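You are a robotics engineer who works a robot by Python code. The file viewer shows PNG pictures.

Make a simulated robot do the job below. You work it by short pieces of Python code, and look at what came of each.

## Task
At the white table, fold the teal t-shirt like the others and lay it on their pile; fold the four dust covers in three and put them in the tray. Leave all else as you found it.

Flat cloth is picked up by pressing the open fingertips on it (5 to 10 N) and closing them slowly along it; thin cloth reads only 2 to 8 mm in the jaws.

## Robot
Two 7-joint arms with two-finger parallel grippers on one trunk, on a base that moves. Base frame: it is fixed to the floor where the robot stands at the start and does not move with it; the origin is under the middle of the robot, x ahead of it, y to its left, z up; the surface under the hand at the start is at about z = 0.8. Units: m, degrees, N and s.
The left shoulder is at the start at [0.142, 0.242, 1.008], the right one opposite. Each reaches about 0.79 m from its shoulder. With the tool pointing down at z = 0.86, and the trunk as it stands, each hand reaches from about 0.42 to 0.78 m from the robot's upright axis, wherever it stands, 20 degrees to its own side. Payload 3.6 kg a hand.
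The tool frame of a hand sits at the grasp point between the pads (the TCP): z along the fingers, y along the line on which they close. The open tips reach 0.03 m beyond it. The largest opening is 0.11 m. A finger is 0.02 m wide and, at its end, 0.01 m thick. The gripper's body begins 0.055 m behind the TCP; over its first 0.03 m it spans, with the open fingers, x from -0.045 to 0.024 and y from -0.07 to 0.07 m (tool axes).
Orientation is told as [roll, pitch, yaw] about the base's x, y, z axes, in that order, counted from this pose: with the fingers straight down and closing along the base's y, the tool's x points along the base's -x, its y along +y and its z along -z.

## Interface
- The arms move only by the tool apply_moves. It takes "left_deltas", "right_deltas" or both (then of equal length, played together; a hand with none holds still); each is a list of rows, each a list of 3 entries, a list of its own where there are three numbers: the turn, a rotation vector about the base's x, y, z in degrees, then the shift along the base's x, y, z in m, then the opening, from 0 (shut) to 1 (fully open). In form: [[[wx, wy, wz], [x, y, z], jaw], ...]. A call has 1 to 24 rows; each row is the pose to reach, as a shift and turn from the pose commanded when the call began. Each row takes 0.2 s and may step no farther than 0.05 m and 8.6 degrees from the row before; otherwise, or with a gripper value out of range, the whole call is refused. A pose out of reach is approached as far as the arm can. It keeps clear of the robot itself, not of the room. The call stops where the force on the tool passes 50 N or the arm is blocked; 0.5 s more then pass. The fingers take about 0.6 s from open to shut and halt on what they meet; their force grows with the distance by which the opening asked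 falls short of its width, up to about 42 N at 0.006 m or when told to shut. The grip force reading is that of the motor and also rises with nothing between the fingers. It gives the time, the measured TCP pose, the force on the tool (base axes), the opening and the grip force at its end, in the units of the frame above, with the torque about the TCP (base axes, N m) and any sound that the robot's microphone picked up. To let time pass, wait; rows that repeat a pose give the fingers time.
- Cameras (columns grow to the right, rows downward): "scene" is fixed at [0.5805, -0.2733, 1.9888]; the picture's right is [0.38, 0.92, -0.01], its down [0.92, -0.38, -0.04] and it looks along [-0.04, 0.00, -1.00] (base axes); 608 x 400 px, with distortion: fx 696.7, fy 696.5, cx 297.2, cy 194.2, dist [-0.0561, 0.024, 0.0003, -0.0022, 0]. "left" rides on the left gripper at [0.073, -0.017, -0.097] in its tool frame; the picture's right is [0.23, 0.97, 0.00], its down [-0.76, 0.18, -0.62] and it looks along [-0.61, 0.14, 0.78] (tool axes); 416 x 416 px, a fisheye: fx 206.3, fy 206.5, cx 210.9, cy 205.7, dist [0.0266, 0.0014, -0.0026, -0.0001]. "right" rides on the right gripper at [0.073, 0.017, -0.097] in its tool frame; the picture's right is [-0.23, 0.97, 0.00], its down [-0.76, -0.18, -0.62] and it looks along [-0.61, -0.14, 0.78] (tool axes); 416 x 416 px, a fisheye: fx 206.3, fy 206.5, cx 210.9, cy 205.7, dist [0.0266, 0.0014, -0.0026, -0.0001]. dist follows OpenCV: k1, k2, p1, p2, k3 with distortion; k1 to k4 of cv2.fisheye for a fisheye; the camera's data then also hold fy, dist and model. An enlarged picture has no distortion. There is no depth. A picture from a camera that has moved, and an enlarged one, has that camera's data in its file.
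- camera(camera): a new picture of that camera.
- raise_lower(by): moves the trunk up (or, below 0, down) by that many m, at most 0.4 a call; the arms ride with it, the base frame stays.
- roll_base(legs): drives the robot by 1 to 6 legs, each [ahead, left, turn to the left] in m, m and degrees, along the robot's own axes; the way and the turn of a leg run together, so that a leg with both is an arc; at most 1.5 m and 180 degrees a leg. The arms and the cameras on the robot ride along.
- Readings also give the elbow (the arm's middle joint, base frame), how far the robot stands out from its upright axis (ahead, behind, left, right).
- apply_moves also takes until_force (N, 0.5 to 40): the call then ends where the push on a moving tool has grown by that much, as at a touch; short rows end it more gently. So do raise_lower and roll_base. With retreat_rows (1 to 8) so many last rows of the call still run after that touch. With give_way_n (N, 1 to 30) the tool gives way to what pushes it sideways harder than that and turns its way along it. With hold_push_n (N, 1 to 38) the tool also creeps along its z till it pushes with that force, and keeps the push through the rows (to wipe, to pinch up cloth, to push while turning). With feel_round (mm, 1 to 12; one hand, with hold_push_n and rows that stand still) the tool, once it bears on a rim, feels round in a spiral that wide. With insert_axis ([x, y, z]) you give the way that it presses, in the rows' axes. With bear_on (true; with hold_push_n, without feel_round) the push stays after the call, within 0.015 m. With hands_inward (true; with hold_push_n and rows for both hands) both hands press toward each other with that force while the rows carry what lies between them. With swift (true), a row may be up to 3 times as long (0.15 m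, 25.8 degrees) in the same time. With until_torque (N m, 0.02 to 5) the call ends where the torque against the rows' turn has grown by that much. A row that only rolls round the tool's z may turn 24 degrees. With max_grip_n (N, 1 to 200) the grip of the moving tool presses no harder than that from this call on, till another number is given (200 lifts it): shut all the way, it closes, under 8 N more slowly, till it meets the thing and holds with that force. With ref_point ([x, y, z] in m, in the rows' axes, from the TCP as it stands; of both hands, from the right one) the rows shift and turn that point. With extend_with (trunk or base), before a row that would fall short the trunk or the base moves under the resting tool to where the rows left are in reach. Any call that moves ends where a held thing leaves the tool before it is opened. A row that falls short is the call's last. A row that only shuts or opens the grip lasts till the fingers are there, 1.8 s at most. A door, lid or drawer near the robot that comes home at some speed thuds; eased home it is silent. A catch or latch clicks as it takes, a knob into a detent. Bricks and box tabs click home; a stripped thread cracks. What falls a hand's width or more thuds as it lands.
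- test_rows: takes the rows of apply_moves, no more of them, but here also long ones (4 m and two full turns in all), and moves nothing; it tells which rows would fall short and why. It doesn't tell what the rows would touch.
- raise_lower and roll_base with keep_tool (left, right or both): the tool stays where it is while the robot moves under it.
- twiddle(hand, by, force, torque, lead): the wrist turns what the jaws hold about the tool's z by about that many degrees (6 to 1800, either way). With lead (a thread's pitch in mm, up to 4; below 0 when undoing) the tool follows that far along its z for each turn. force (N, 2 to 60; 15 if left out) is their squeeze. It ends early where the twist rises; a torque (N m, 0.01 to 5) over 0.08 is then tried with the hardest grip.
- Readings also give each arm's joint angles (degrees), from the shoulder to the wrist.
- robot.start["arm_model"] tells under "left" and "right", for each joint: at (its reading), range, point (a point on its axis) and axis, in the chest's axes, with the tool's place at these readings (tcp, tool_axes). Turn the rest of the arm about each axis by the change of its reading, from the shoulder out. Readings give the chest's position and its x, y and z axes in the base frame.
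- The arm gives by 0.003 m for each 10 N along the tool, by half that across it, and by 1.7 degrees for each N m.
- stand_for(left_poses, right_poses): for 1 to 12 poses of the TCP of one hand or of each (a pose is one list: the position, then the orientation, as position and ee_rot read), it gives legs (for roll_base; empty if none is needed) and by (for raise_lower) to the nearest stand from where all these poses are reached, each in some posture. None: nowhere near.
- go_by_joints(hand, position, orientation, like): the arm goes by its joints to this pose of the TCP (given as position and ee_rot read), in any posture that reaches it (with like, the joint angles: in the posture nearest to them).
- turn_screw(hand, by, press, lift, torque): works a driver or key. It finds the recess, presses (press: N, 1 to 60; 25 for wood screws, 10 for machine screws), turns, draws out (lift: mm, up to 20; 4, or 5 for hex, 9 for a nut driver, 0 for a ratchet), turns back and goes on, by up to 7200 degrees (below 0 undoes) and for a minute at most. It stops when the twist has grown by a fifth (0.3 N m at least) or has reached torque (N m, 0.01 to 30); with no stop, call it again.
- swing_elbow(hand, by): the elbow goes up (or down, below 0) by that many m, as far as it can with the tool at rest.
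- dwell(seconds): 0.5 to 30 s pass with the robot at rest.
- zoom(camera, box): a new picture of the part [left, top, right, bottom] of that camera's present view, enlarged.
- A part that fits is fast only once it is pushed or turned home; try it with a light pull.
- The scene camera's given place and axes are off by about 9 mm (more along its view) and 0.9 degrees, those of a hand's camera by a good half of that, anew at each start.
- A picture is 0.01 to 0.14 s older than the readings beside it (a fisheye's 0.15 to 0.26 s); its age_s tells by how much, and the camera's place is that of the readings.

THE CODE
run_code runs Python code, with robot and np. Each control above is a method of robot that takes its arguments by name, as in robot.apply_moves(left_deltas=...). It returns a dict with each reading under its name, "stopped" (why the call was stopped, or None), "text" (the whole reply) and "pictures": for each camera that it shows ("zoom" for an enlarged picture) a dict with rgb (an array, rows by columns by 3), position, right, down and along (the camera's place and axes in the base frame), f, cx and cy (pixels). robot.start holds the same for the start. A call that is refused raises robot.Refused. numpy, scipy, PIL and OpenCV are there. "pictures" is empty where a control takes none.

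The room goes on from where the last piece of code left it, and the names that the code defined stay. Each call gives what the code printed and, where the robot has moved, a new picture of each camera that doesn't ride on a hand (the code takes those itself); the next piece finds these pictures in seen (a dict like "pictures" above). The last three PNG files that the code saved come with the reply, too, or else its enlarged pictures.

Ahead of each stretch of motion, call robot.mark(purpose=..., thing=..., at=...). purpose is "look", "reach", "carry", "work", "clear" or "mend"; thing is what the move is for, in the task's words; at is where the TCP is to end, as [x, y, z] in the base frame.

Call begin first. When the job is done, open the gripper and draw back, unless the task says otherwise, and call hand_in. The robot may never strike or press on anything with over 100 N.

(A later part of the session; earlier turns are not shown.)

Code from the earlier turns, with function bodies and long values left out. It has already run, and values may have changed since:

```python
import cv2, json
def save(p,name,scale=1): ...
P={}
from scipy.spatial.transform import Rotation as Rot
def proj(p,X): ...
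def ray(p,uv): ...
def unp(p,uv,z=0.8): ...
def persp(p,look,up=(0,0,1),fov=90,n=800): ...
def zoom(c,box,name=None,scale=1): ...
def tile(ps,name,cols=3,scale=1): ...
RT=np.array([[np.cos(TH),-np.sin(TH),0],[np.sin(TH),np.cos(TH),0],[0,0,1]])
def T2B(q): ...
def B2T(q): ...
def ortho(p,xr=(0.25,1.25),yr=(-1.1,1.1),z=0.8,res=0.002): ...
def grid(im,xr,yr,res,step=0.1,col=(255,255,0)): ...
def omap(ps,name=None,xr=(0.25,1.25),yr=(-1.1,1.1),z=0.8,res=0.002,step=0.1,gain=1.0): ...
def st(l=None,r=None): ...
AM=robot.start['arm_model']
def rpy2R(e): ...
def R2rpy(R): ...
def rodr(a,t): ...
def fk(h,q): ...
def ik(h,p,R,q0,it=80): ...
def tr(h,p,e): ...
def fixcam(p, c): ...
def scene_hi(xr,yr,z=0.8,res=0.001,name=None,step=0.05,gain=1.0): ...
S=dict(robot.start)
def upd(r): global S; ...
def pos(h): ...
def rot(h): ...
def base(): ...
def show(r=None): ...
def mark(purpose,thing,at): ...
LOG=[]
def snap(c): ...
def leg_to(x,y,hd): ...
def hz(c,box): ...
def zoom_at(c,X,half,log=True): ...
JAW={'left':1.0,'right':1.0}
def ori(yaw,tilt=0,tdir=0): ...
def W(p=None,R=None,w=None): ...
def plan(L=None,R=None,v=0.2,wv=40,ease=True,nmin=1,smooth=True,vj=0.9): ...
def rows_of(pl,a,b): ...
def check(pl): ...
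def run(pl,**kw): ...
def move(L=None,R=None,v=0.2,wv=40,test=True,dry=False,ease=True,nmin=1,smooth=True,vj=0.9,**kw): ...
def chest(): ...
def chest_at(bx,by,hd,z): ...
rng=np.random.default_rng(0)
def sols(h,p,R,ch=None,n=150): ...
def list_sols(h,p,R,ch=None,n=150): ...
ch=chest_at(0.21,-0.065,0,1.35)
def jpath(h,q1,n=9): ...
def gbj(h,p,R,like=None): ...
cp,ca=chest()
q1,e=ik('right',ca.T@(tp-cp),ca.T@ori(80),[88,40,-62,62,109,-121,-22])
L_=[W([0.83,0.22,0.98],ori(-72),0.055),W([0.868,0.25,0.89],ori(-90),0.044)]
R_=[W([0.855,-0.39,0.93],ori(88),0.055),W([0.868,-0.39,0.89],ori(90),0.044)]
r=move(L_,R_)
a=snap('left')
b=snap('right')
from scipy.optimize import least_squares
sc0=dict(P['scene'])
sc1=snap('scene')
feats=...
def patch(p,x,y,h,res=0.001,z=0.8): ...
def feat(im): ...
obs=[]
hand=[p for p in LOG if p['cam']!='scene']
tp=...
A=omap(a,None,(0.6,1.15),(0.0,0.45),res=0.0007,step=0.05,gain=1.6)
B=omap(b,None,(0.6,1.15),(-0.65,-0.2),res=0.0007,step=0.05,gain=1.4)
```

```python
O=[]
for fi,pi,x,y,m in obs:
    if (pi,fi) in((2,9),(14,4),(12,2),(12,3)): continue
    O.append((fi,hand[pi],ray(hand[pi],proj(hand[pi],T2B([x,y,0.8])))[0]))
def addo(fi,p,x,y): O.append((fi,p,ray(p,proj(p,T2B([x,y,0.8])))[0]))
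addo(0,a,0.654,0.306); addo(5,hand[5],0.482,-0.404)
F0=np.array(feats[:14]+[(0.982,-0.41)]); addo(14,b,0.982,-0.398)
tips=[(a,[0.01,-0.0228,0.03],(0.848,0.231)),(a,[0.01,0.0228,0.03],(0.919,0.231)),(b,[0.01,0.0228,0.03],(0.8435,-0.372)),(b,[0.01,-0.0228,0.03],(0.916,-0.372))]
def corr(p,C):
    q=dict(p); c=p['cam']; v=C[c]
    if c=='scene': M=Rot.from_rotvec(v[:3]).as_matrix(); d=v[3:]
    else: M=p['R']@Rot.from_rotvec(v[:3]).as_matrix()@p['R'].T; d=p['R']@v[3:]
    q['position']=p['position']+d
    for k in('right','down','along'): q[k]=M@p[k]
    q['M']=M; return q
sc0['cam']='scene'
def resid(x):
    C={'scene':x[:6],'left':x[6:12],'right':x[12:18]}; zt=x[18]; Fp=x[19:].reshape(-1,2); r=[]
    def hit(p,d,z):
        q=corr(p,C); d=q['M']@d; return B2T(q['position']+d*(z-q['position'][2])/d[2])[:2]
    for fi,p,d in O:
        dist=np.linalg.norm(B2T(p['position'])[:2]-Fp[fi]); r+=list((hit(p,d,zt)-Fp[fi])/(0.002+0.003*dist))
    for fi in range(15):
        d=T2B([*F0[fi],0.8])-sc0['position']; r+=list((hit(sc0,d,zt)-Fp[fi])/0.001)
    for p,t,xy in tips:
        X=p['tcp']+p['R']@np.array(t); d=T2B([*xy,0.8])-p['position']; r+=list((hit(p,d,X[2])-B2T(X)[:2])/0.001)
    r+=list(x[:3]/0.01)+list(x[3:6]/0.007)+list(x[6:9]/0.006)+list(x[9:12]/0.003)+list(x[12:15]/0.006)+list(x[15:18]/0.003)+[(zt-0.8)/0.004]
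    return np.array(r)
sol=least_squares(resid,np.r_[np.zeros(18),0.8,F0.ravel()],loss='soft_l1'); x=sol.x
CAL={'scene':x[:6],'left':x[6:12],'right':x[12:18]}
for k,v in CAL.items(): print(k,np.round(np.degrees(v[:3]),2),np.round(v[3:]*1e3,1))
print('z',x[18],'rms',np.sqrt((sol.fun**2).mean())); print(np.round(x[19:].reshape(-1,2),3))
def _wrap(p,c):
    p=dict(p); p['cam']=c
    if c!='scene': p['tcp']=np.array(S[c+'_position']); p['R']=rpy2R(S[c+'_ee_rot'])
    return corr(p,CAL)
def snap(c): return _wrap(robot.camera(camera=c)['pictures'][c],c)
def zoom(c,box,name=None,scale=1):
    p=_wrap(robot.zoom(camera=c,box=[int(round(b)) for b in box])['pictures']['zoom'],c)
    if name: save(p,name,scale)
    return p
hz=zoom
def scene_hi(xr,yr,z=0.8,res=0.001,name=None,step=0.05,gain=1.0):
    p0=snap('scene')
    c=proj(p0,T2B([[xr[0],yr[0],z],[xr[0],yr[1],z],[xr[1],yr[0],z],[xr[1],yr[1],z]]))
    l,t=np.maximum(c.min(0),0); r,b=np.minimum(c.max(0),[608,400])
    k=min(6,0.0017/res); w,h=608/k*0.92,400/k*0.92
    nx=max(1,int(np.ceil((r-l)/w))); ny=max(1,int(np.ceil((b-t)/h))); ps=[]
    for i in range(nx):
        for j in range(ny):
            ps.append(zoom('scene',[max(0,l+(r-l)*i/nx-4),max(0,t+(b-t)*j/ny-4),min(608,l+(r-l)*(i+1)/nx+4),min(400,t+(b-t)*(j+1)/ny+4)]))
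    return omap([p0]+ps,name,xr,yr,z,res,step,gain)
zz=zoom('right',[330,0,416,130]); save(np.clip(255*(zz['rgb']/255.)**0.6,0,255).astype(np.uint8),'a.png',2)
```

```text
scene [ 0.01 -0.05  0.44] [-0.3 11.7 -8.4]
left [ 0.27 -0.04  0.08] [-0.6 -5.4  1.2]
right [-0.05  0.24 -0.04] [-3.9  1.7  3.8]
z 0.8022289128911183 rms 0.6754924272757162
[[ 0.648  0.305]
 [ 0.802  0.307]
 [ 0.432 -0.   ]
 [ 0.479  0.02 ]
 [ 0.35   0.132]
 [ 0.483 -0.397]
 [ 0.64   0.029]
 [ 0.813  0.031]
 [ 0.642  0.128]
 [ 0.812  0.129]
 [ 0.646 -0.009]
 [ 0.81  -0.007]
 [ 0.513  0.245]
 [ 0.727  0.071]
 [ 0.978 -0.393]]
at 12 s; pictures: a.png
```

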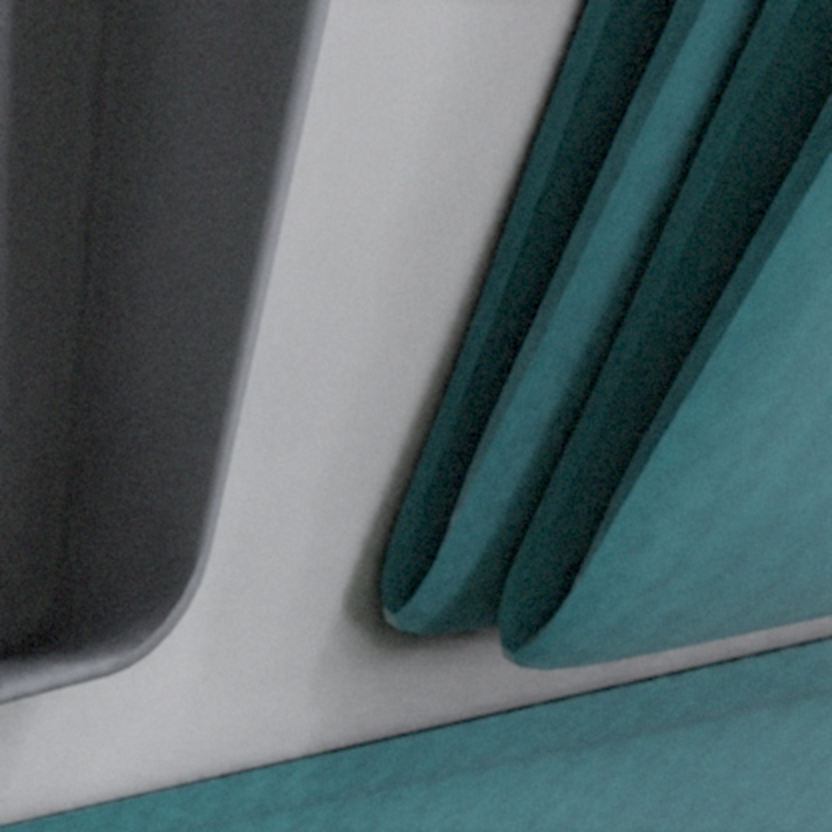

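```python
def pinch(hs,f=7,npre=4,nclose=8,npost=1,shift=None,wend=0.0,**kw):
    k={}
    for h in hs:
        j0=JAW[h]; js=[j0]*npre+list(np.linspace(j0,wend/0.11,nclose+1)[1:])+[wend/0.11]*npost
        sh=np.zeros(3) if not shift or h not in shift else T2B(shift[h])
        k[h+'_deltas']=[[[0,0,0],[float(x) for x in sh*(1-(j-js[-1])/(j0-js[-1]))],float(j)] for j in js]; JAW[h]=wend/0.11
    r=upd(robot.apply_moves(**k,hold_push_n=f,**kw))
    extra=[l for l in r['text'].split('\n') if not any(l.startswith(k) for k in('time','left_','right_','trunk travel','robot x','stands out','chest ','left joints','right joints'))]
    if extra: print('|'.join(extra))
    return r
mark('reach','teal t-shirt',[0.865,0.254,0.832])
r=move([W([0.865,0.254,0.838],ori(-90))],[W([0.870,-0.379,0.838],ori(90))],v=0.1); show(r)
mark('work','teal t-shirt',[0.865,0.254,0.83])
r=pinch(['left','right']); show(r)
a=zoom('left',[90,60,330,300]);b=zoom('right',[90,60,330,300]); tile([a,b],'a.png',2,1.6)
```

```text
left joints allow a turn about the tool's z of: [130.0, -210.0]|right joints allow a turn about the tool's z of: [210.0, -130.0]
left [0.8647 0.2536 0.8392] [ -0.1  -0.1 -90.2] w 0.0456 g 0.2 F [0. 0. 0.] q [  79   27  -51   50   97 -119  -36] elb [0.58 0.3  1.01]
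right [ 0.8694 -0.3795  0.8382] [-0.   0.1 90.3] w 0.0456 g 0.1 F [ 0.5 -0.1  0. ] q [  82   29  -60   50  101 -114  -36] elb [ 0.58 -0.43  1.03]
base [ 0.211 -0.065  0.4  ] chest [ 0.29  -0.065  1.115] pitch 12.7 travel [-0.228, 0.535] out [0.72, 0.32, 0.44, 0.44] t 13.7
left [0.8647 0.2532 0.8318] [  0.1  -0.2 -90.2] w 0.0047 g 4.2 F [-0.9 -0.9  6.6] q [  79   26  -51   49   95 -117  -38] elb [0.58 0.3  1.01]
right [ 0.8693 -0.3787  0.8332] [-0.4 -0.  89.9] w 0.0053 g 8.1 F [ 1.7 -0.8  7.9] q [  82   29  -60   50  100 -113  -37] elb [ 0.58 -0.43  1.02]
base [ 0.211 -0.065  0.4  ] chest [ 0.289 -0.066  1.115] pitch 12.6 travel [-0.228, 0.535] out [0.72, 0.32, 0.43, 0.44] t 21.5
at 21 s; pictures: scene, a.png
```

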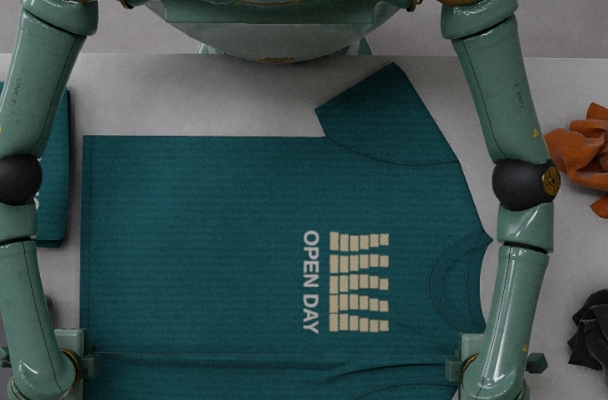

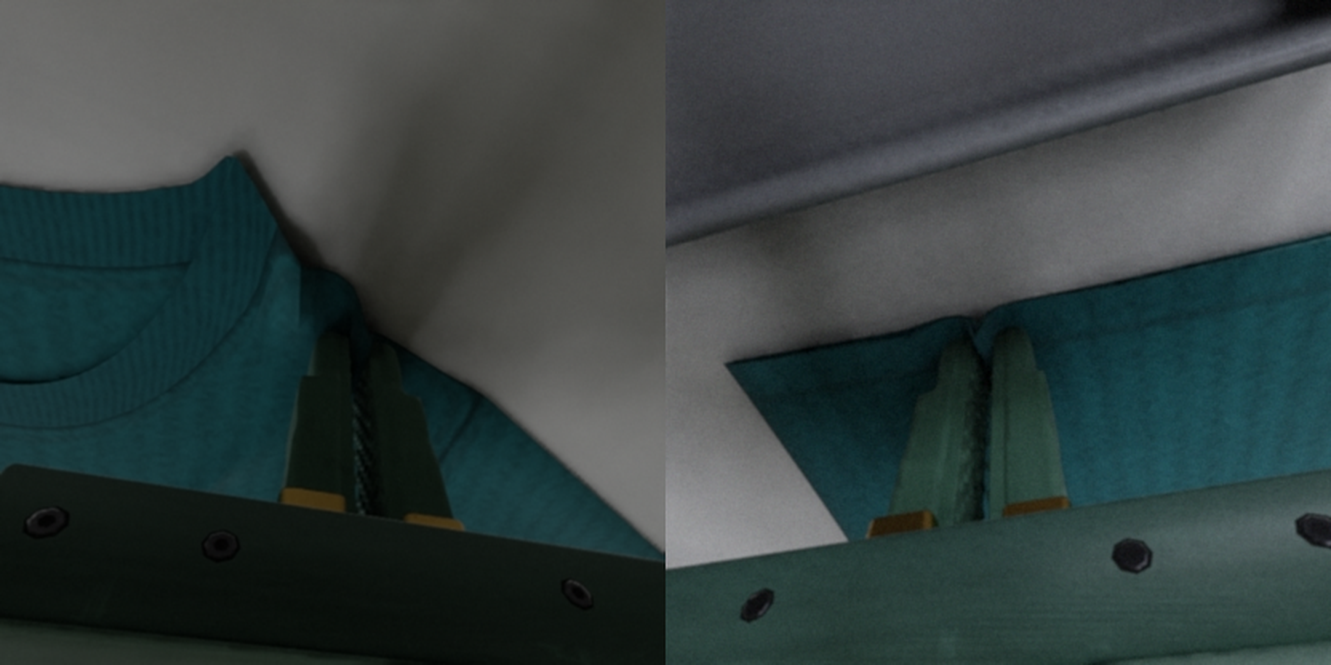

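```python
_move=move
def move(*a,**k):
    import io,contextlib
    f=io.StringIO()
    with contextlib.redirect_stdout(f): r=_move(*a,**k)
    s='|'.join(x for x in f.getvalue().strip().split('|') if 'joints allow' not in x)
    if s: print(s)
    return r
mark('work','teal t-shirt',[0.91,0.254,1.11])
r=move([W([0.868,0.253,0.88],ori(-90,5)),W([0.905,0.252,1.11],ori(-90,45))],[W([0.87,-0.378,0.88],ori(90,5)),W([0.905,-0.377,1.11],ori(90,45))],v=0.15,wv=25); show(r)
a=snap('left');b=snap('right'); tile([a,b],'a.png',2,1.6)
```

```text
left [0.9055 0.2527 1.1052] [ 44.8   0.4 -90. ] w 0.0031 g 41.6 F [ 0.  -0.5 -0.8] q [  89   38  -41   83   82 -107  -30] elb [0.56 0.36 1.07]
right [ 0.906  -0.3776  1.1052] [-44.6   0.1  90. ] w 0.005 g 6.7 F [ 0.7 -0.  -0.5] q [  93   42  -48   84   85 -103  -28] elb [ 0.56 -0.5   1.09]
base [ 0.211 -0.065  0.4  ] chest [ 0.29  -0.065  1.115] pitch 12.7 travel [-0.228, 0.535] out [0.73, 0.32, 0.5, 0.51] t 24.1
at 25 s; pictures: scene, a.png
```

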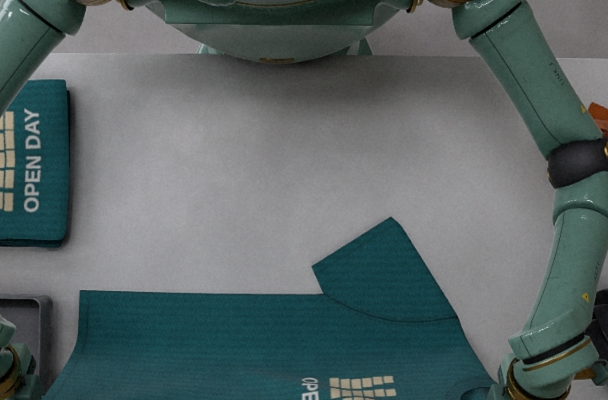

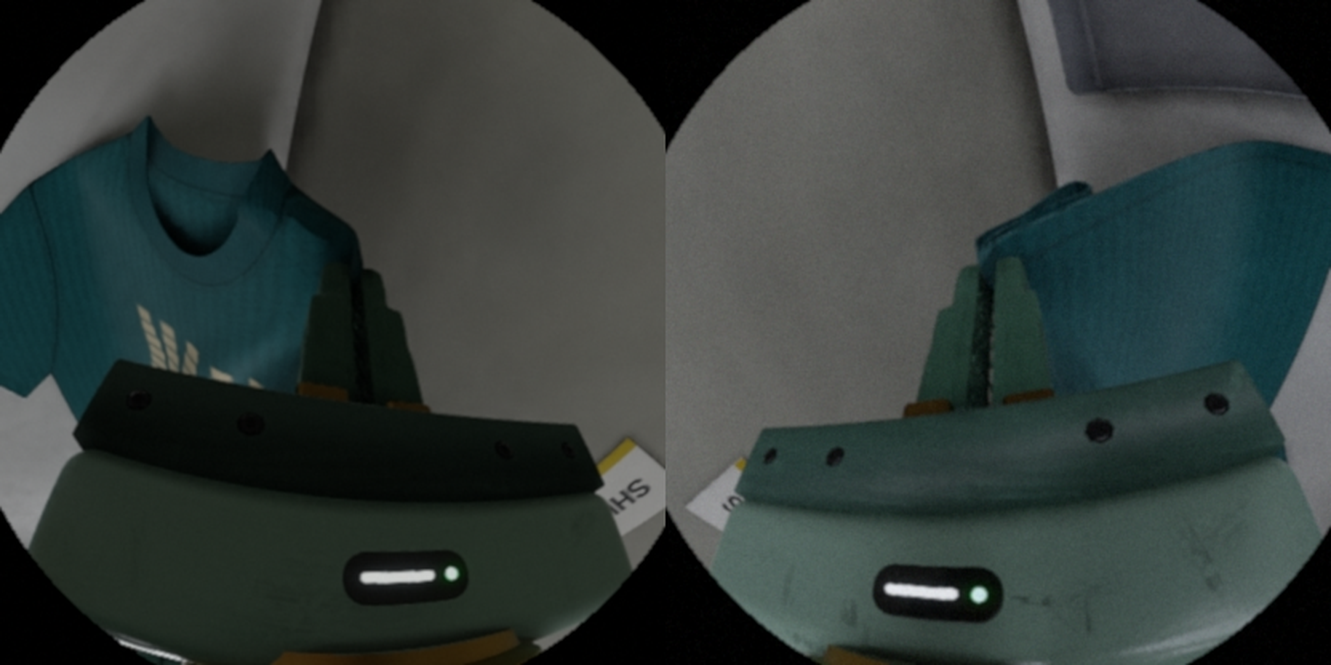

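```python
def gam(p,g=0.6):
    im=p['rgb'] if isinstance(p,dict) else p
    return np.clip(255*(im/255.)**g,0,255).astype(np.uint8)
z1=zoom('left',[330,230,416,380]); z2=zoom('right',[0,230,86,380]); z3=zoom('left',[30,60,230,260]); z4=zoom('right',[170,70,370,270])
z5=zoom('left',[280,200,416,416]); z6=zoom('right',[0,200,136,416])
tile([gam(z) for z in(z1,z2,z3,z4,z5,z6)],'a.png',3)
```

```text
at 26 s; pictures: a.png
```

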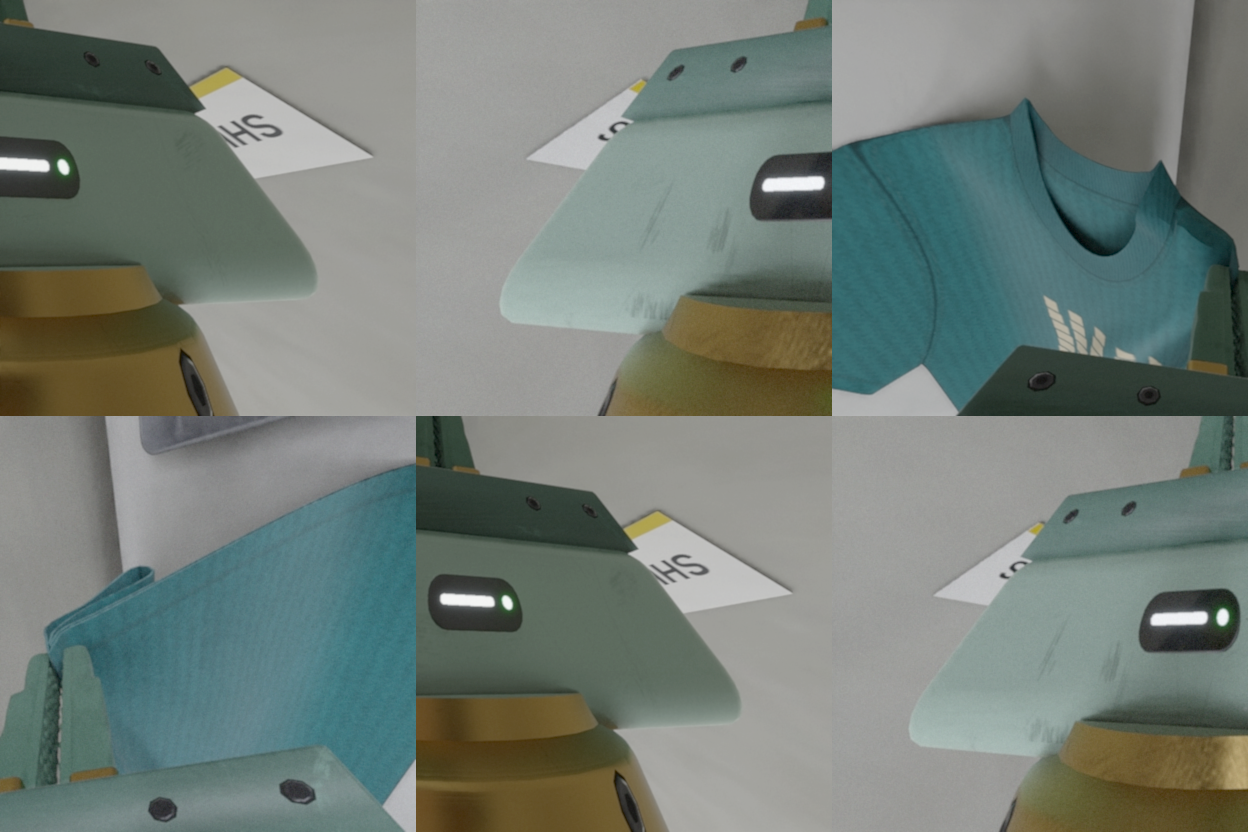

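```python
mark('work','teal t-shirt',[0.905,0.252,1.345])
r=upd(robot.raise_lower(by=0.24)); show(r)
a=snap('left');b=snap('right')
z1=zoom('left',[20,40,260,280]); z2=zoom('right',[156,40,396,280])
tile([gam(z) for z in (a,b,z1,z2)],'a.png',2,1.5)
```

```text
left [0.9057 0.2527 1.3445] [ 44.9   0.2 -89.8] w 0.0031 g 42.2 F [ 0.  -0.5 -0.6] q [ 84  28 -40  61  72 -97 -45] elb [0.53 0.31 1.33]
right [ 0.9069 -0.3778  1.3442] [-44.8  -0.1  90.1] w 0.005 g 6.3 F [ 0.9 -0.1 -0.7] q [ 85  30 -45  62  75 -95 -43] elb [ 0.53 -0.44  1.34]
base [ 0.211 -0.065  0.4  ] chest [ 0.226 -0.066  1.354] pitch 2.3 travel [-0.468, 0.295] out [0.73, 0.32, 0.44, 0.46] t 29.0
at 30 s; pictures: scene, a.png
```

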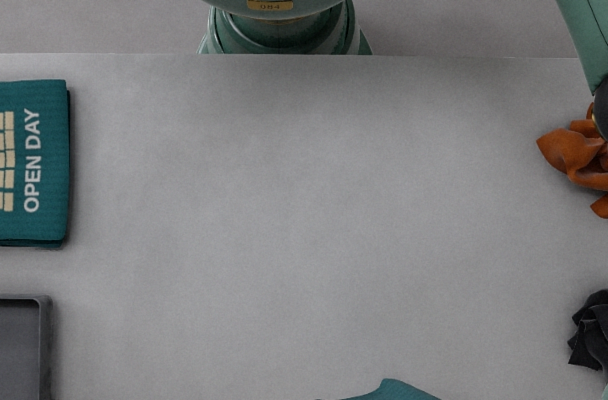

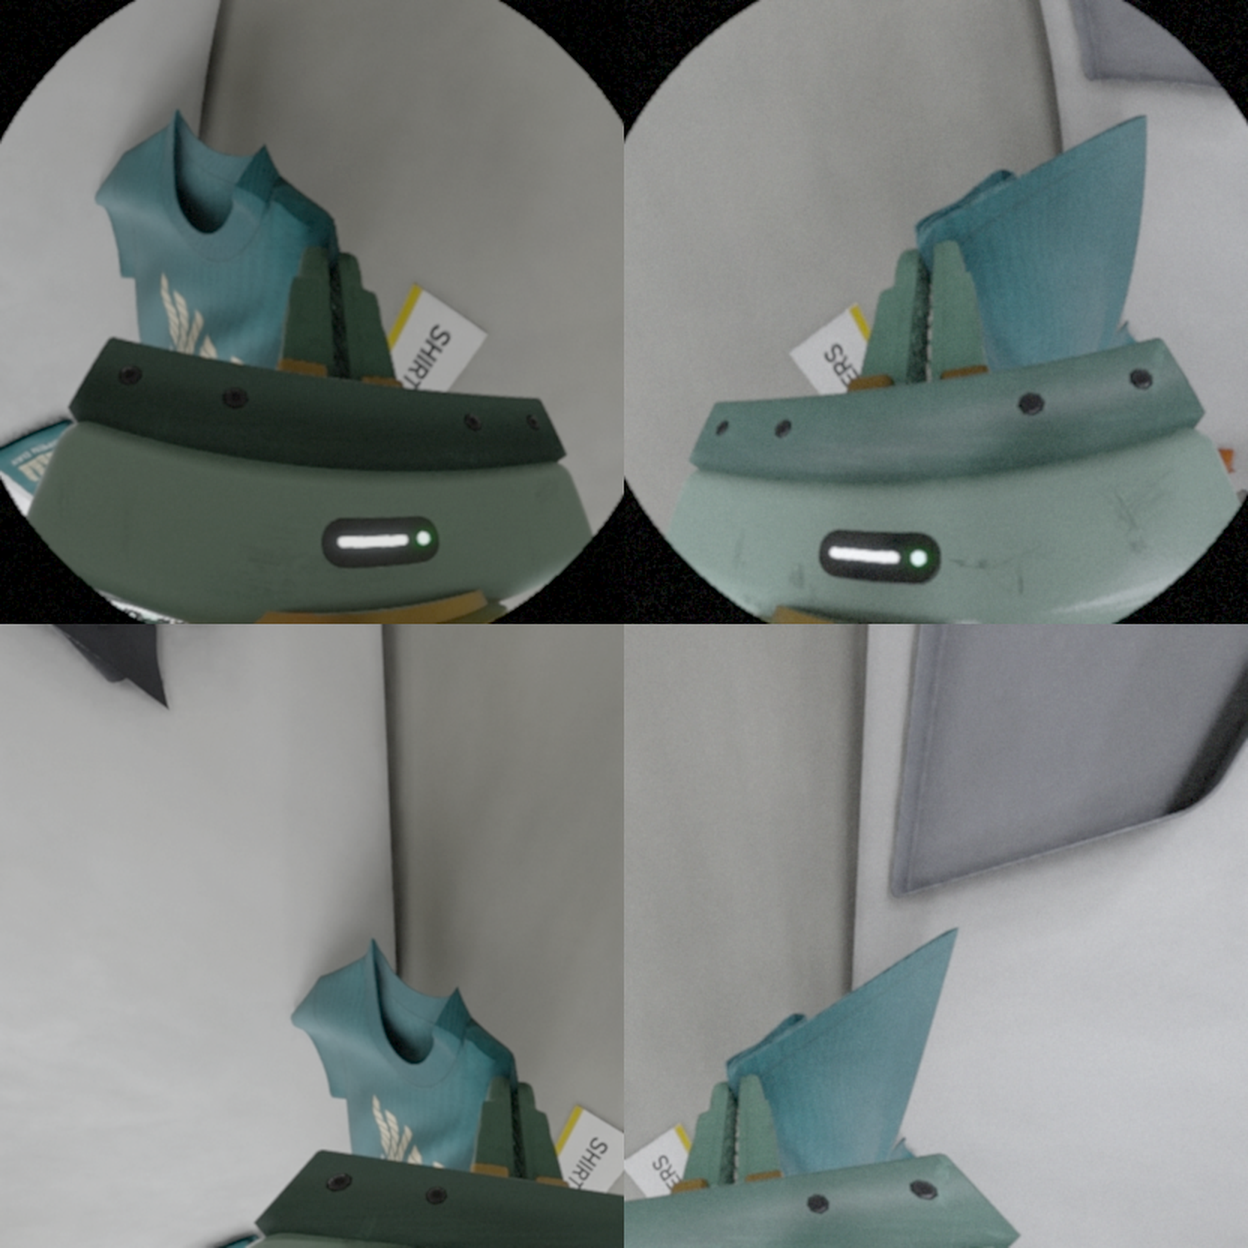

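```python
def tri(obs):
    A=np.zeros((3,3)); bb=np.zeros(3); L=[]
    for p,uv in obs:
        d=ray(p,uv)[0]; M=np.eye(3)-np.outer(d,d); A+=M; bb+=M@p['position']; L.append((M,p['position']))
    X=np.linalg.solve(A,bb); return np.round(B2T(X),4),[round(float(np.linalg.norm(M@(X-c))),4) for M,c in L]
zs=zoom('scene',[300,330,460,400]); zl=zoom('left',[45,80,125,200]); zr=zoom('right',[305,190,365,250])
tile([gam(z) for z in(zs,zl,zr)],'a.png',3)
sc=snap('scene')
print(tri([(sc,(386,379)),(a,(65,131))]))
```

```text
(array([0.8996, 0.1252, 0.8228]), [0.0007, 0.0007])
at 30 s; pictures: a.png
```

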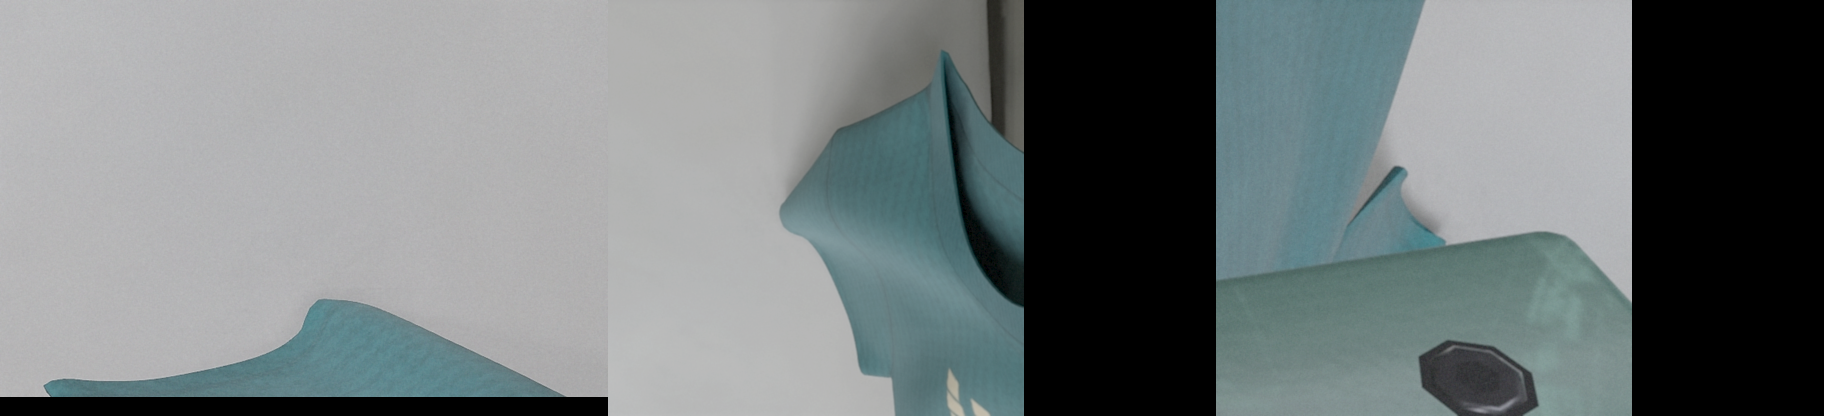

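```python
path=[(0.945,1.345,0.010),(0.85,1.28,0.02),(0.72,1.17,0.025),(0.58,1.03,0.025),(0.46,0.905,0.025),(0.41,0.846,0.025)]
L_=[W([x,0.2527+dy,z],ori(-90,45)) for x,z,dy in path]; R_=[W([x,-0.3778+dy,z],ori(90,45)) for x,z,dy in path]
move(L_,R_,v=0.2,dry=True)
move(L_+[W([0.36,0.278,0.855])],R_+[W([0.36,-0.353,0.855])],v=0.2,dry=True)
```

```text
22 rows: every row is in reach
24 rows: every row is in reach
at 30 s; pictures: scene
```

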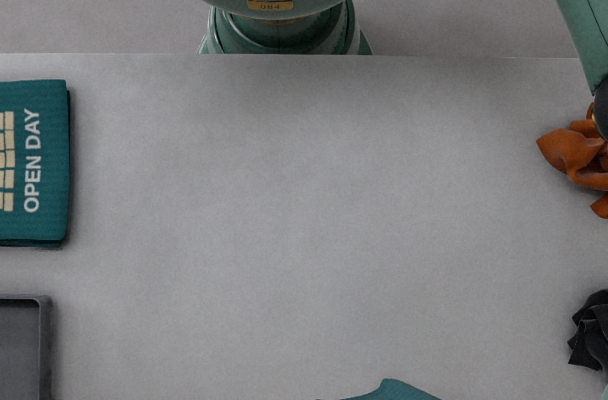

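```python
mark('work','teal t-shirt',[0.41,0.278,0.846])
r=move(L_,R_,v=0.2); show(r)
a=snap('left');b=snap('right'); tile([gam(a),gam(b)],'a.png',2,1.5)
_=scene_hi((0.33,0.97),(-0.55,0.5),res=0.0009,name='b.png',gain=1.4)
```

```text
left [0.4089 0.277  0.8477] [ 45.1   0.  -89.8] w 0.0031 g 42.0 F [ 0.2 -0.1  0.2] q [-29  61 -45 111 -39 -49  32] elb [0.17 0.44 1.2 ]
right [ 0.4092 -0.353   0.8477] [-44.9   0.5  90.1] w 0.005 g 6.5 F [ 0.6 -0.4 -0.1] q [-11  59 -68 114 -30 -66  36] elb [ 0.22 -0.56  1.17]
base [ 0.211 -0.065  0.4  ] chest [ 0.225 -0.066  1.355] pitch 2.2 travel [-0.468, 0.295] out [0.25, 0.32, 0.58, 0.57] t 35.5
at 36 s; pictures: scene, a.png, b.png
```

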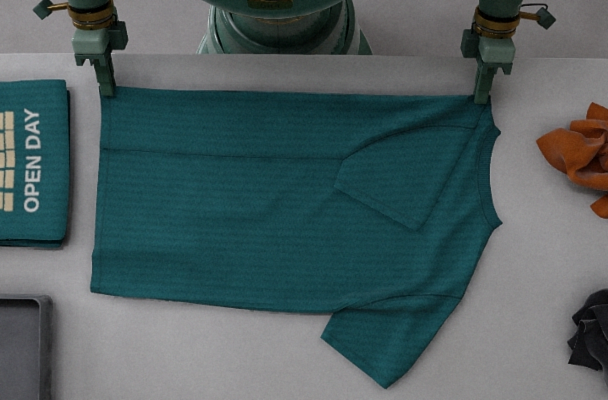

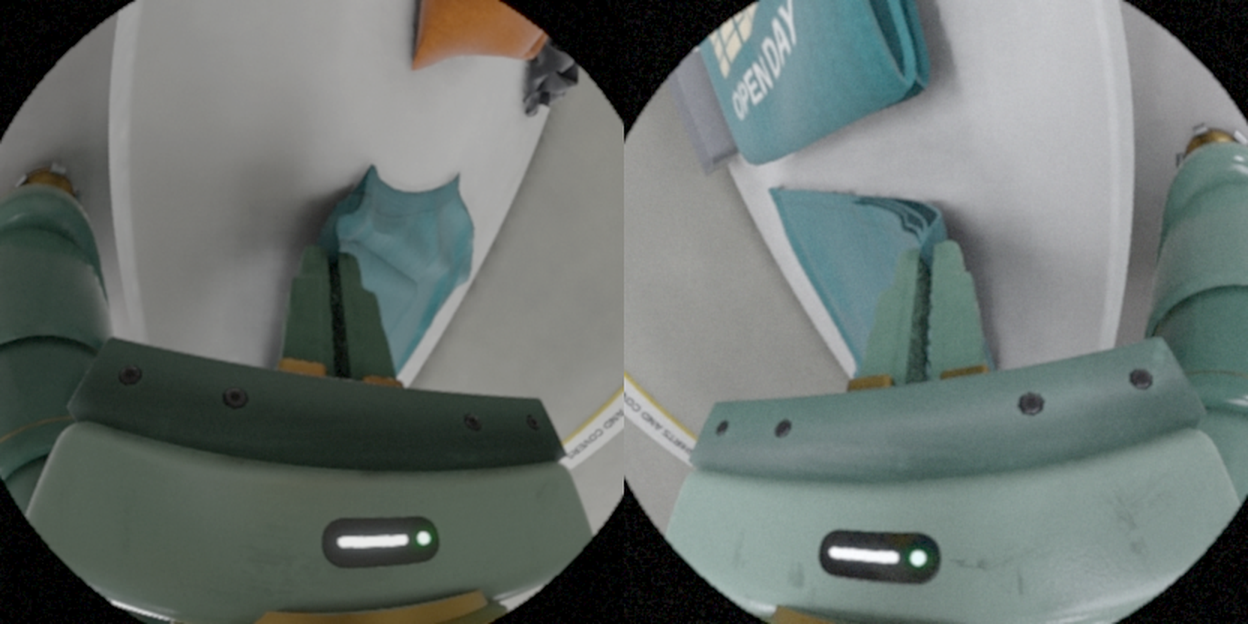

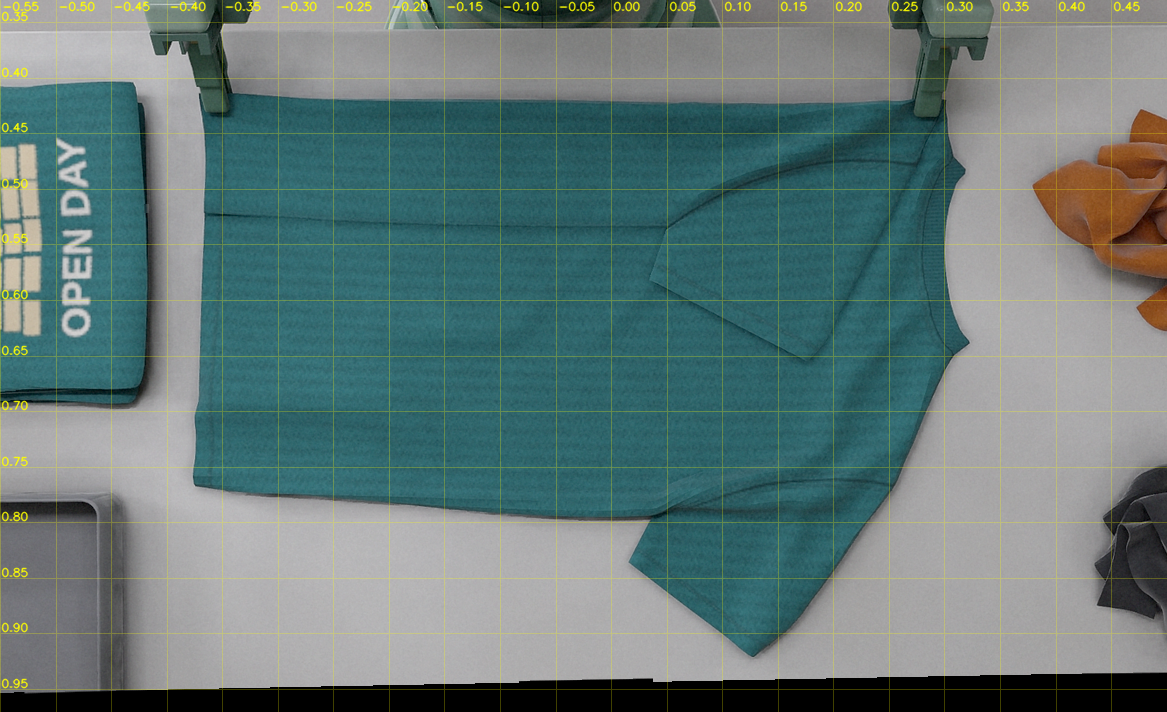

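```python
mark('clear','teal t-shirt',[0.40,0.277,0.93])
r=move([W(None,None,0.022),W([0.378,0.279,0.858]),W([0.385,0.279,0.93],None,0.04)],[W(None,None,0.022),W([0.378,-0.355,0.858]),W([0.385,-0.355,0.93],None,0.04)],v=0.12,vj=0.4); show(r)
A=scene_hi((0.68,0.85),(-0.42,-0.1),res=0.0003,name='a.png',gain=1.6)
_=scene_hi((0.33,0.97),(-0.55,0.5),res=0.0009,name='b.png',gain=1.4)
z=zoom_at('right',[0.76,-0.37,0.8],40); z2=zoom_at('right',[0.45,-0.36,0.8],60); z3=zoom_at('left',[0.5,0.28,0.8],80); tile([gam(z),gam(z2),gam(z3)],'c.png',3)
```

```text
left [0.3851 0.2791 0.9299] [ 45.2   0.1 -90.3] w 0.0403 g 0.1 F [0.3 0.1 0.2] q [-42  76 -39 130 -35 -62  39] elb [0.19 0.47 1.27]
right [ 0.3853 -0.3553  0.9301] [-44.7  -0.1  89.8] w 0.04 g 0.0 F [ 0.5 -0.4 -0.2] q [-19  70 -65 133 -26 -76  36] elb [ 0.21 -0.59  1.23]
base [ 0.211 -0.065  0.4  ] chest [ 0.225 -0.066  1.355] pitch 2.2 travel [-0.468, 0.295] out [0.25, 0.32, 0.61, 0.59] t 38.4
at 38 s; pictures: scene, a.png, b.png, c.png
```

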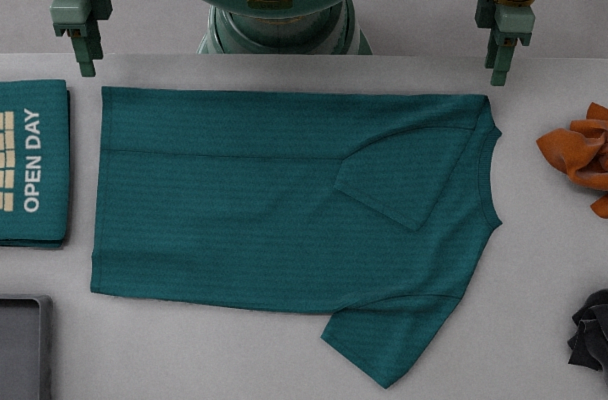

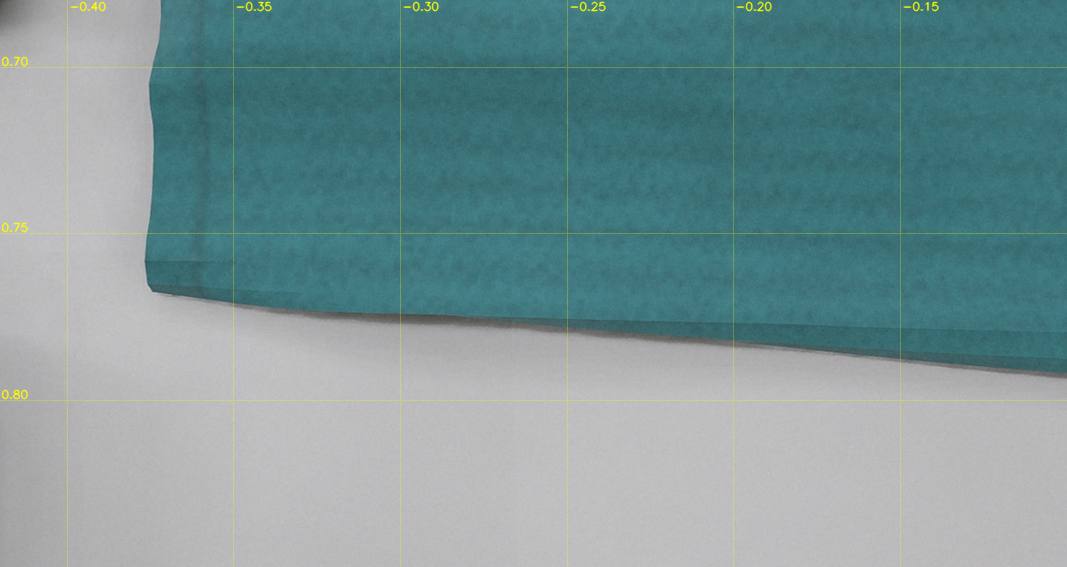

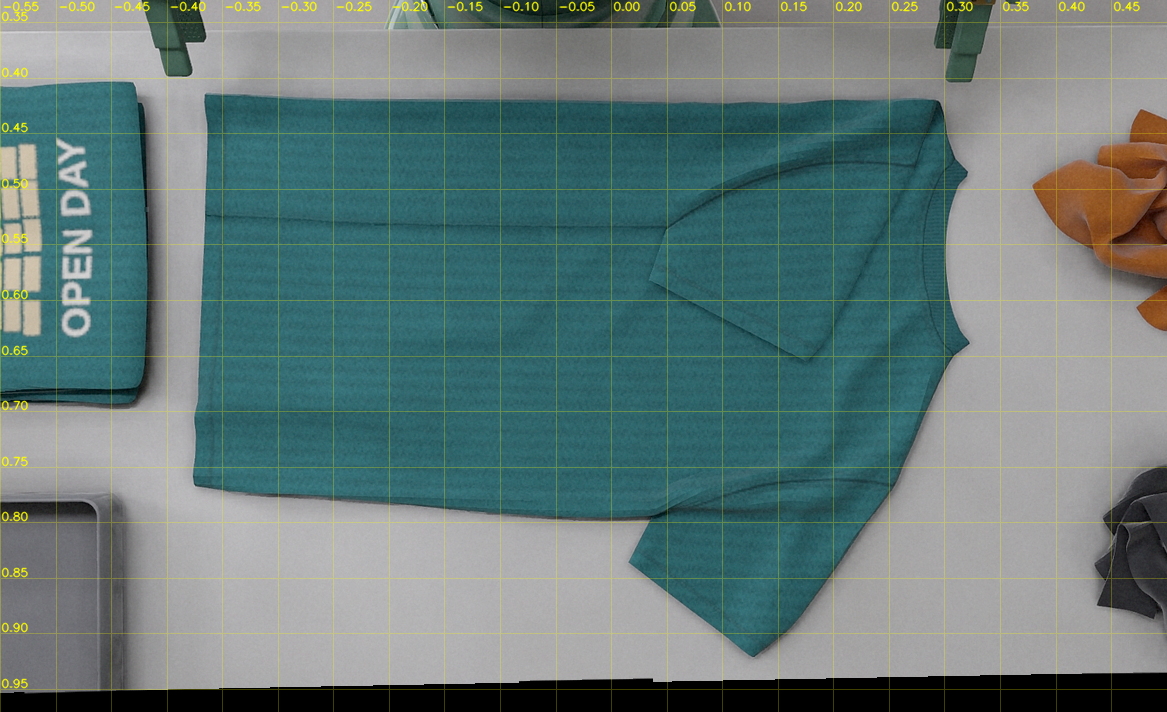

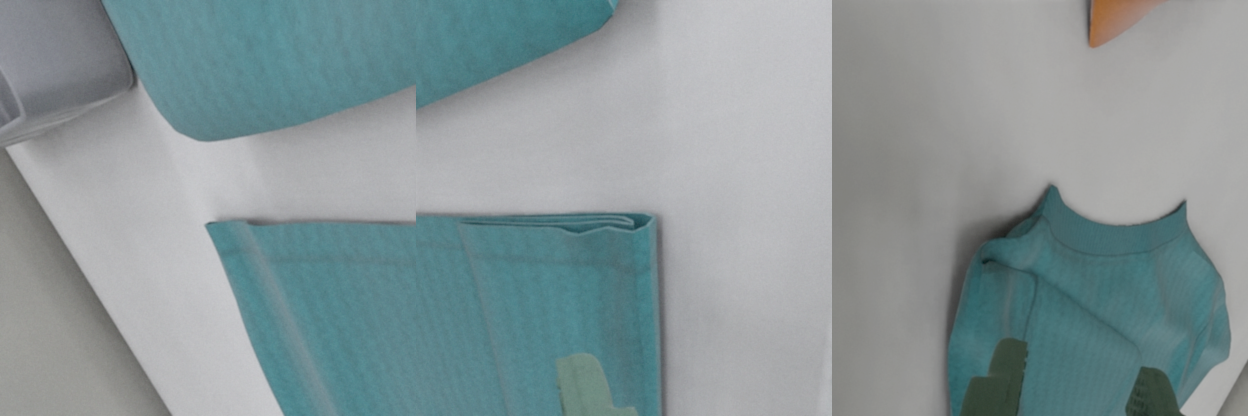

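```python
def chest_at(bx,by,hd,z):
    pit=np.interp(z,[0.88,1.014,1.114,1.354,1.5,1.7],[31,20,12.8,2.3,0.3,0]); Rz=Rot.from_euler('z',hd,degrees=True).as_matrix()
    return np.array([bx,by,0])+Rz@np.array([0.363*np.sin(np.radians(pit)),0,z]), Rz@Rot.from_euler('y',pit,degrees=True).as_matrix()
def reach(h,p,R,ch=None,q0=None):
    cp,ca=ch or chest(); q,e=ik(h,ca.T@(np.array(p)-cp),ca.T@R,q0 if q0 is not None else [70,40,-55,70,90,-110,0],200)
    return np.round(q).astype(int),round(e,4),np.round(cp+ca@fk(h,q)[2][3],2)
for z in (1.115,1.10): print(reach('left',[0.897,0.128,0.83],ori(-90),chest_at(0.211,-0.065,0,z)))
mark('reach','teal t-shirt',[0.89,0.128,0.88])
r=move([W([0.55,0.22,1.03],ori(-90,30)),W([0.80,0.14,1.16],ori(-90),0.044)],[W([0.52,-0.355,1.03],ori(90,30)),W([0.745,-0.358,1.16],ori(90),0.034)],v=0.24); show(r)
r=upd(robot.raise_lower(by=-0.245)); show(r)
r=move([W([0.893,0.128,0.875],ori(-90))],[W([0.758,-0.358,0.875],ori(90))]); show(r)
a=snap('left');b=snap('right')
za=zoom_at('left',[0.9,0.128,0.8],80); zb=zoom_at('right',[0.75,-0.37,0.8],60)
A=omap([a,za],None,(0.8,1.0),(0.0,0.25),res=0.0004,step=0.05,gain=1.8); B=omap([b,zb],None,(0.65,0.85),(-0.45,-0.2),res=0.0004,step=0.05,gain=1.6)
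tile([A,B,gam(za),gam(zb)],'a.png',2)
```

```text
(array([  86,    7,  -57,   29,   90, -109,  -38]), np.float64(0.0002), array([0.61, 0.19, 1.04]))
(array([  87,   10,  -56,   37,   93, -115,  -31]), np.float64(0.0001), array([0.62, 0.21, 1.02]))
Traceback (most recent call last):
  File "code25", line 10, in <module>
    r=move([W([0.55,0.22,1.03],ori(-90,30)),W([0.80,0.14,1.16],ori(-90),0.044)],[W([0.52,-0.355,1.03],ori(90,30)),W([0.745,-0.358,1.16],ori(90),0.034)],v=0.24); show(r)
  File "code18", line 6, in move
    with contextlib.redirect_stdout(f): r=_move(*a,**k)
                                          ~~~~~^^^^^^^^
  File "code12", line 60, in move
    if 'every row is in reach' not in t: raise RuntimeError(t)
                                         ^^^^^^^^^^^^^^^^^^^^^
RuntimeError: right hand would fall short: row 4, 5, 6 (row 4: joint 4 at its end (1 is at the shoulder); short by 0.038 m and 3.0 degrees; another posture of the arm reaches the last pose; with extend_with the robot looks for a place from which the rows are in reach)
at 38 s; pictures: scene
```

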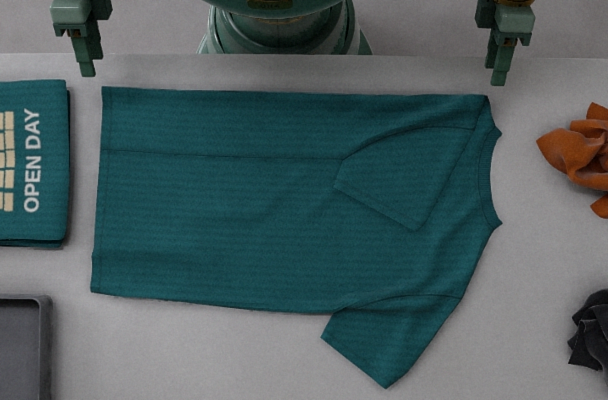

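```python
mark('reach','teal t-shirt',[0.89,0.128,0.88])
r=move([W([0.60,0.22,0.98],ori(-90,25)),W([0.80,0.14,1.16],ori(-90),0.044)],[W([0.60,-0.355,0.98],ori(90,25)),W([0.745,-0.358,1.16],ori(90),0.034)],v=0.24); show(r)
r=upd(robot.raise_lower(by=-0.245)); show(r)
r=move([W([0.893,0.128,0.875],ori(-90))],[W([0.758,-0.358,0.875],ori(90))]); show(r)
a=snap('left');b=snap('right')
za=zoom_at('left',[0.9,0.128,0.8],80); zb=zoom_at('right',[0.75,-0.37,0.8],60)
A=omap([a,za],None,(0.8,1.0),(0.0,0.25),res=0.0004,step=0.05,gain=1.8); B=omap([b,zb],None,(0.65,0.85),(-0.45,-0.2),res=0.0004,step=0.05,gain=1.6)
tile([A,B,gam(za),gam(zb)],'a.png',2)
```

```text
left [0.8005 0.1401 1.1603] [ -0.2  -0.1 -89.9] w 0.0434 g 0.1 F [-0.1 -0.   0. ] q [  75   17  -50   55  107 -137  -12] elb [0.54 0.25 1.28]
right [ 0.7454 -0.3577  1.1589] [ 0.   0.1 90.2] w 0.0338 g 0.0 F [ 0.1  0.  -0.7] q [  74   40  -60   79  120 -131   -9] elb [ 0.49 -0.49  1.29]
base [ 0.211 -0.065  0.4  ] chest [ 0.225 -0.066  1.355] pitch 2.3 travel [-0.468, 0.295] out [0.65, 0.32, 0.39, 0.5] t 41.5
left [0.7998 0.1408 0.9159] [  0.1   0.2 -89.8] w 0.0434 g 0.1 F [ 0.  -0.1  0. ] q [  91   33  -71   82  122 -126    1] elb [0.58 0.32 1.06]
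right [ 0.7447 -0.3577  0.915 ] [-0.5  0.3 90.1] w 0.0338 g 0.0 F [ 0.7 -0.4  0.2] q [  90   53  -73  100  125 -121   -4] elb [ 0.52 -0.54  1.07]
base [ 0.211 -0.065  0.4  ] chest [ 0.292 -0.066  1.109] pitch 13.0 travel [-0.223, 0.54] out [0.65, 0.32, 0.46, 0.55] t 45.1
left [0.8932 0.1275 0.874 ] [ -0.3   0.  -89.8] w 0.0434 g 0.1 F [-0.3  0.2  0.1] q [  92   11  -66   37  104 -116  -29] elb [0.62 0.21 1.06]
right [ 0.7583 -0.358   0.8741] [ 0.4 -0.3 90.1] w 0.0338 g 0.0 F [ 0.6 -0.5 -0.2] q [  85   51  -72   94  118 -117   -9] elb [ 0.53 -0.53  1.05]
base [ 0.211 -0.065  0.4  ] chest [ 0.292 -0.065  1.109] pitch 13.1 travel [-0.223, 0.54] out [0.74, 0.32, 0.35, 0.54] t 46.4
at 46 s; pictures: scene, a.png
```

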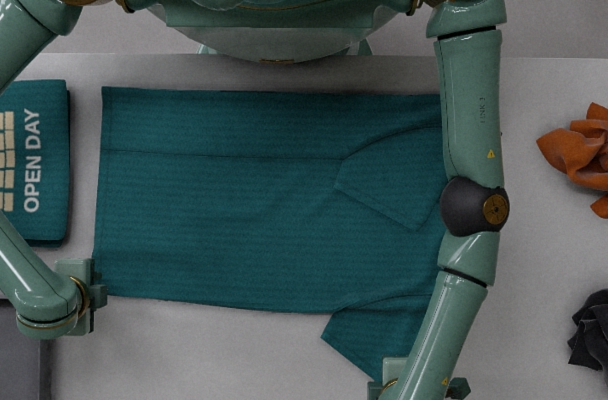

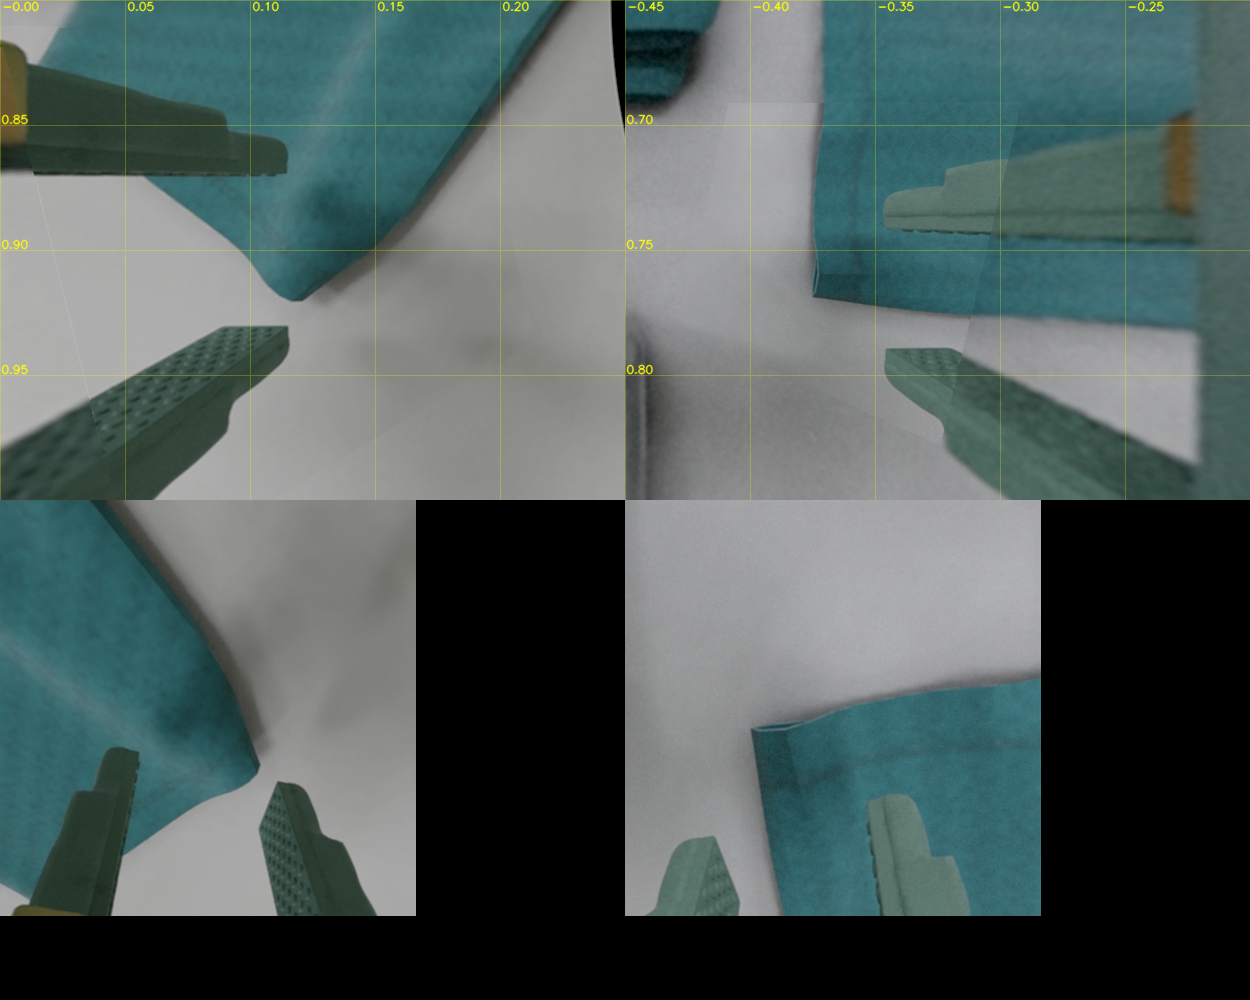

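```python
mark('reach','teal t-shirt',[0.896,0.126,0.832])
r=move([W([0.897,0.126,0.836],ori(-90))],[W([0.761,-0.358,0.837],ori(90))],v=0.1)
mark('work','teal t-shirt',[0.88,0.126,0.831])
r=pinch(['left','right'],npre=2,nclose=9,npost=2,shift={'left':[-0.017,0,0],'right':[-0.013,0,0]}); show(r)
a=zoom('left',[130,100,290,260]);b=zoom('right',[130,100,290,260]); tile([gam(a),gam(b)],'a.png',2,1.6)
```

```text
left [0.881  0.1256 0.8316] [  0.2   0.  -90.4] w 0.004 g 28.6 F [ 0.9 -0.4  8.4] q [  86   14  -66   43  100 -111  -29] elb [0.61 0.23 1.03]
right [ 0.7481 -0.3578  0.8337] [-0.4  0.1 90.1] w 0.0025 g 41.6 F [2.1 0.4 6.8] q [  79   51  -71   96  111 -111  -11] elb [ 0.52 -0.53  1.03]
base [ 0.211 -0.065  0.4  ] chest [ 0.291 -0.065  1.109] pitch 13.0 travel [-0.223, 0.54] out [0.73, 0.32, 0.36, 0.54] t 50.4
at 50 s; pictures: scene, a.png
```

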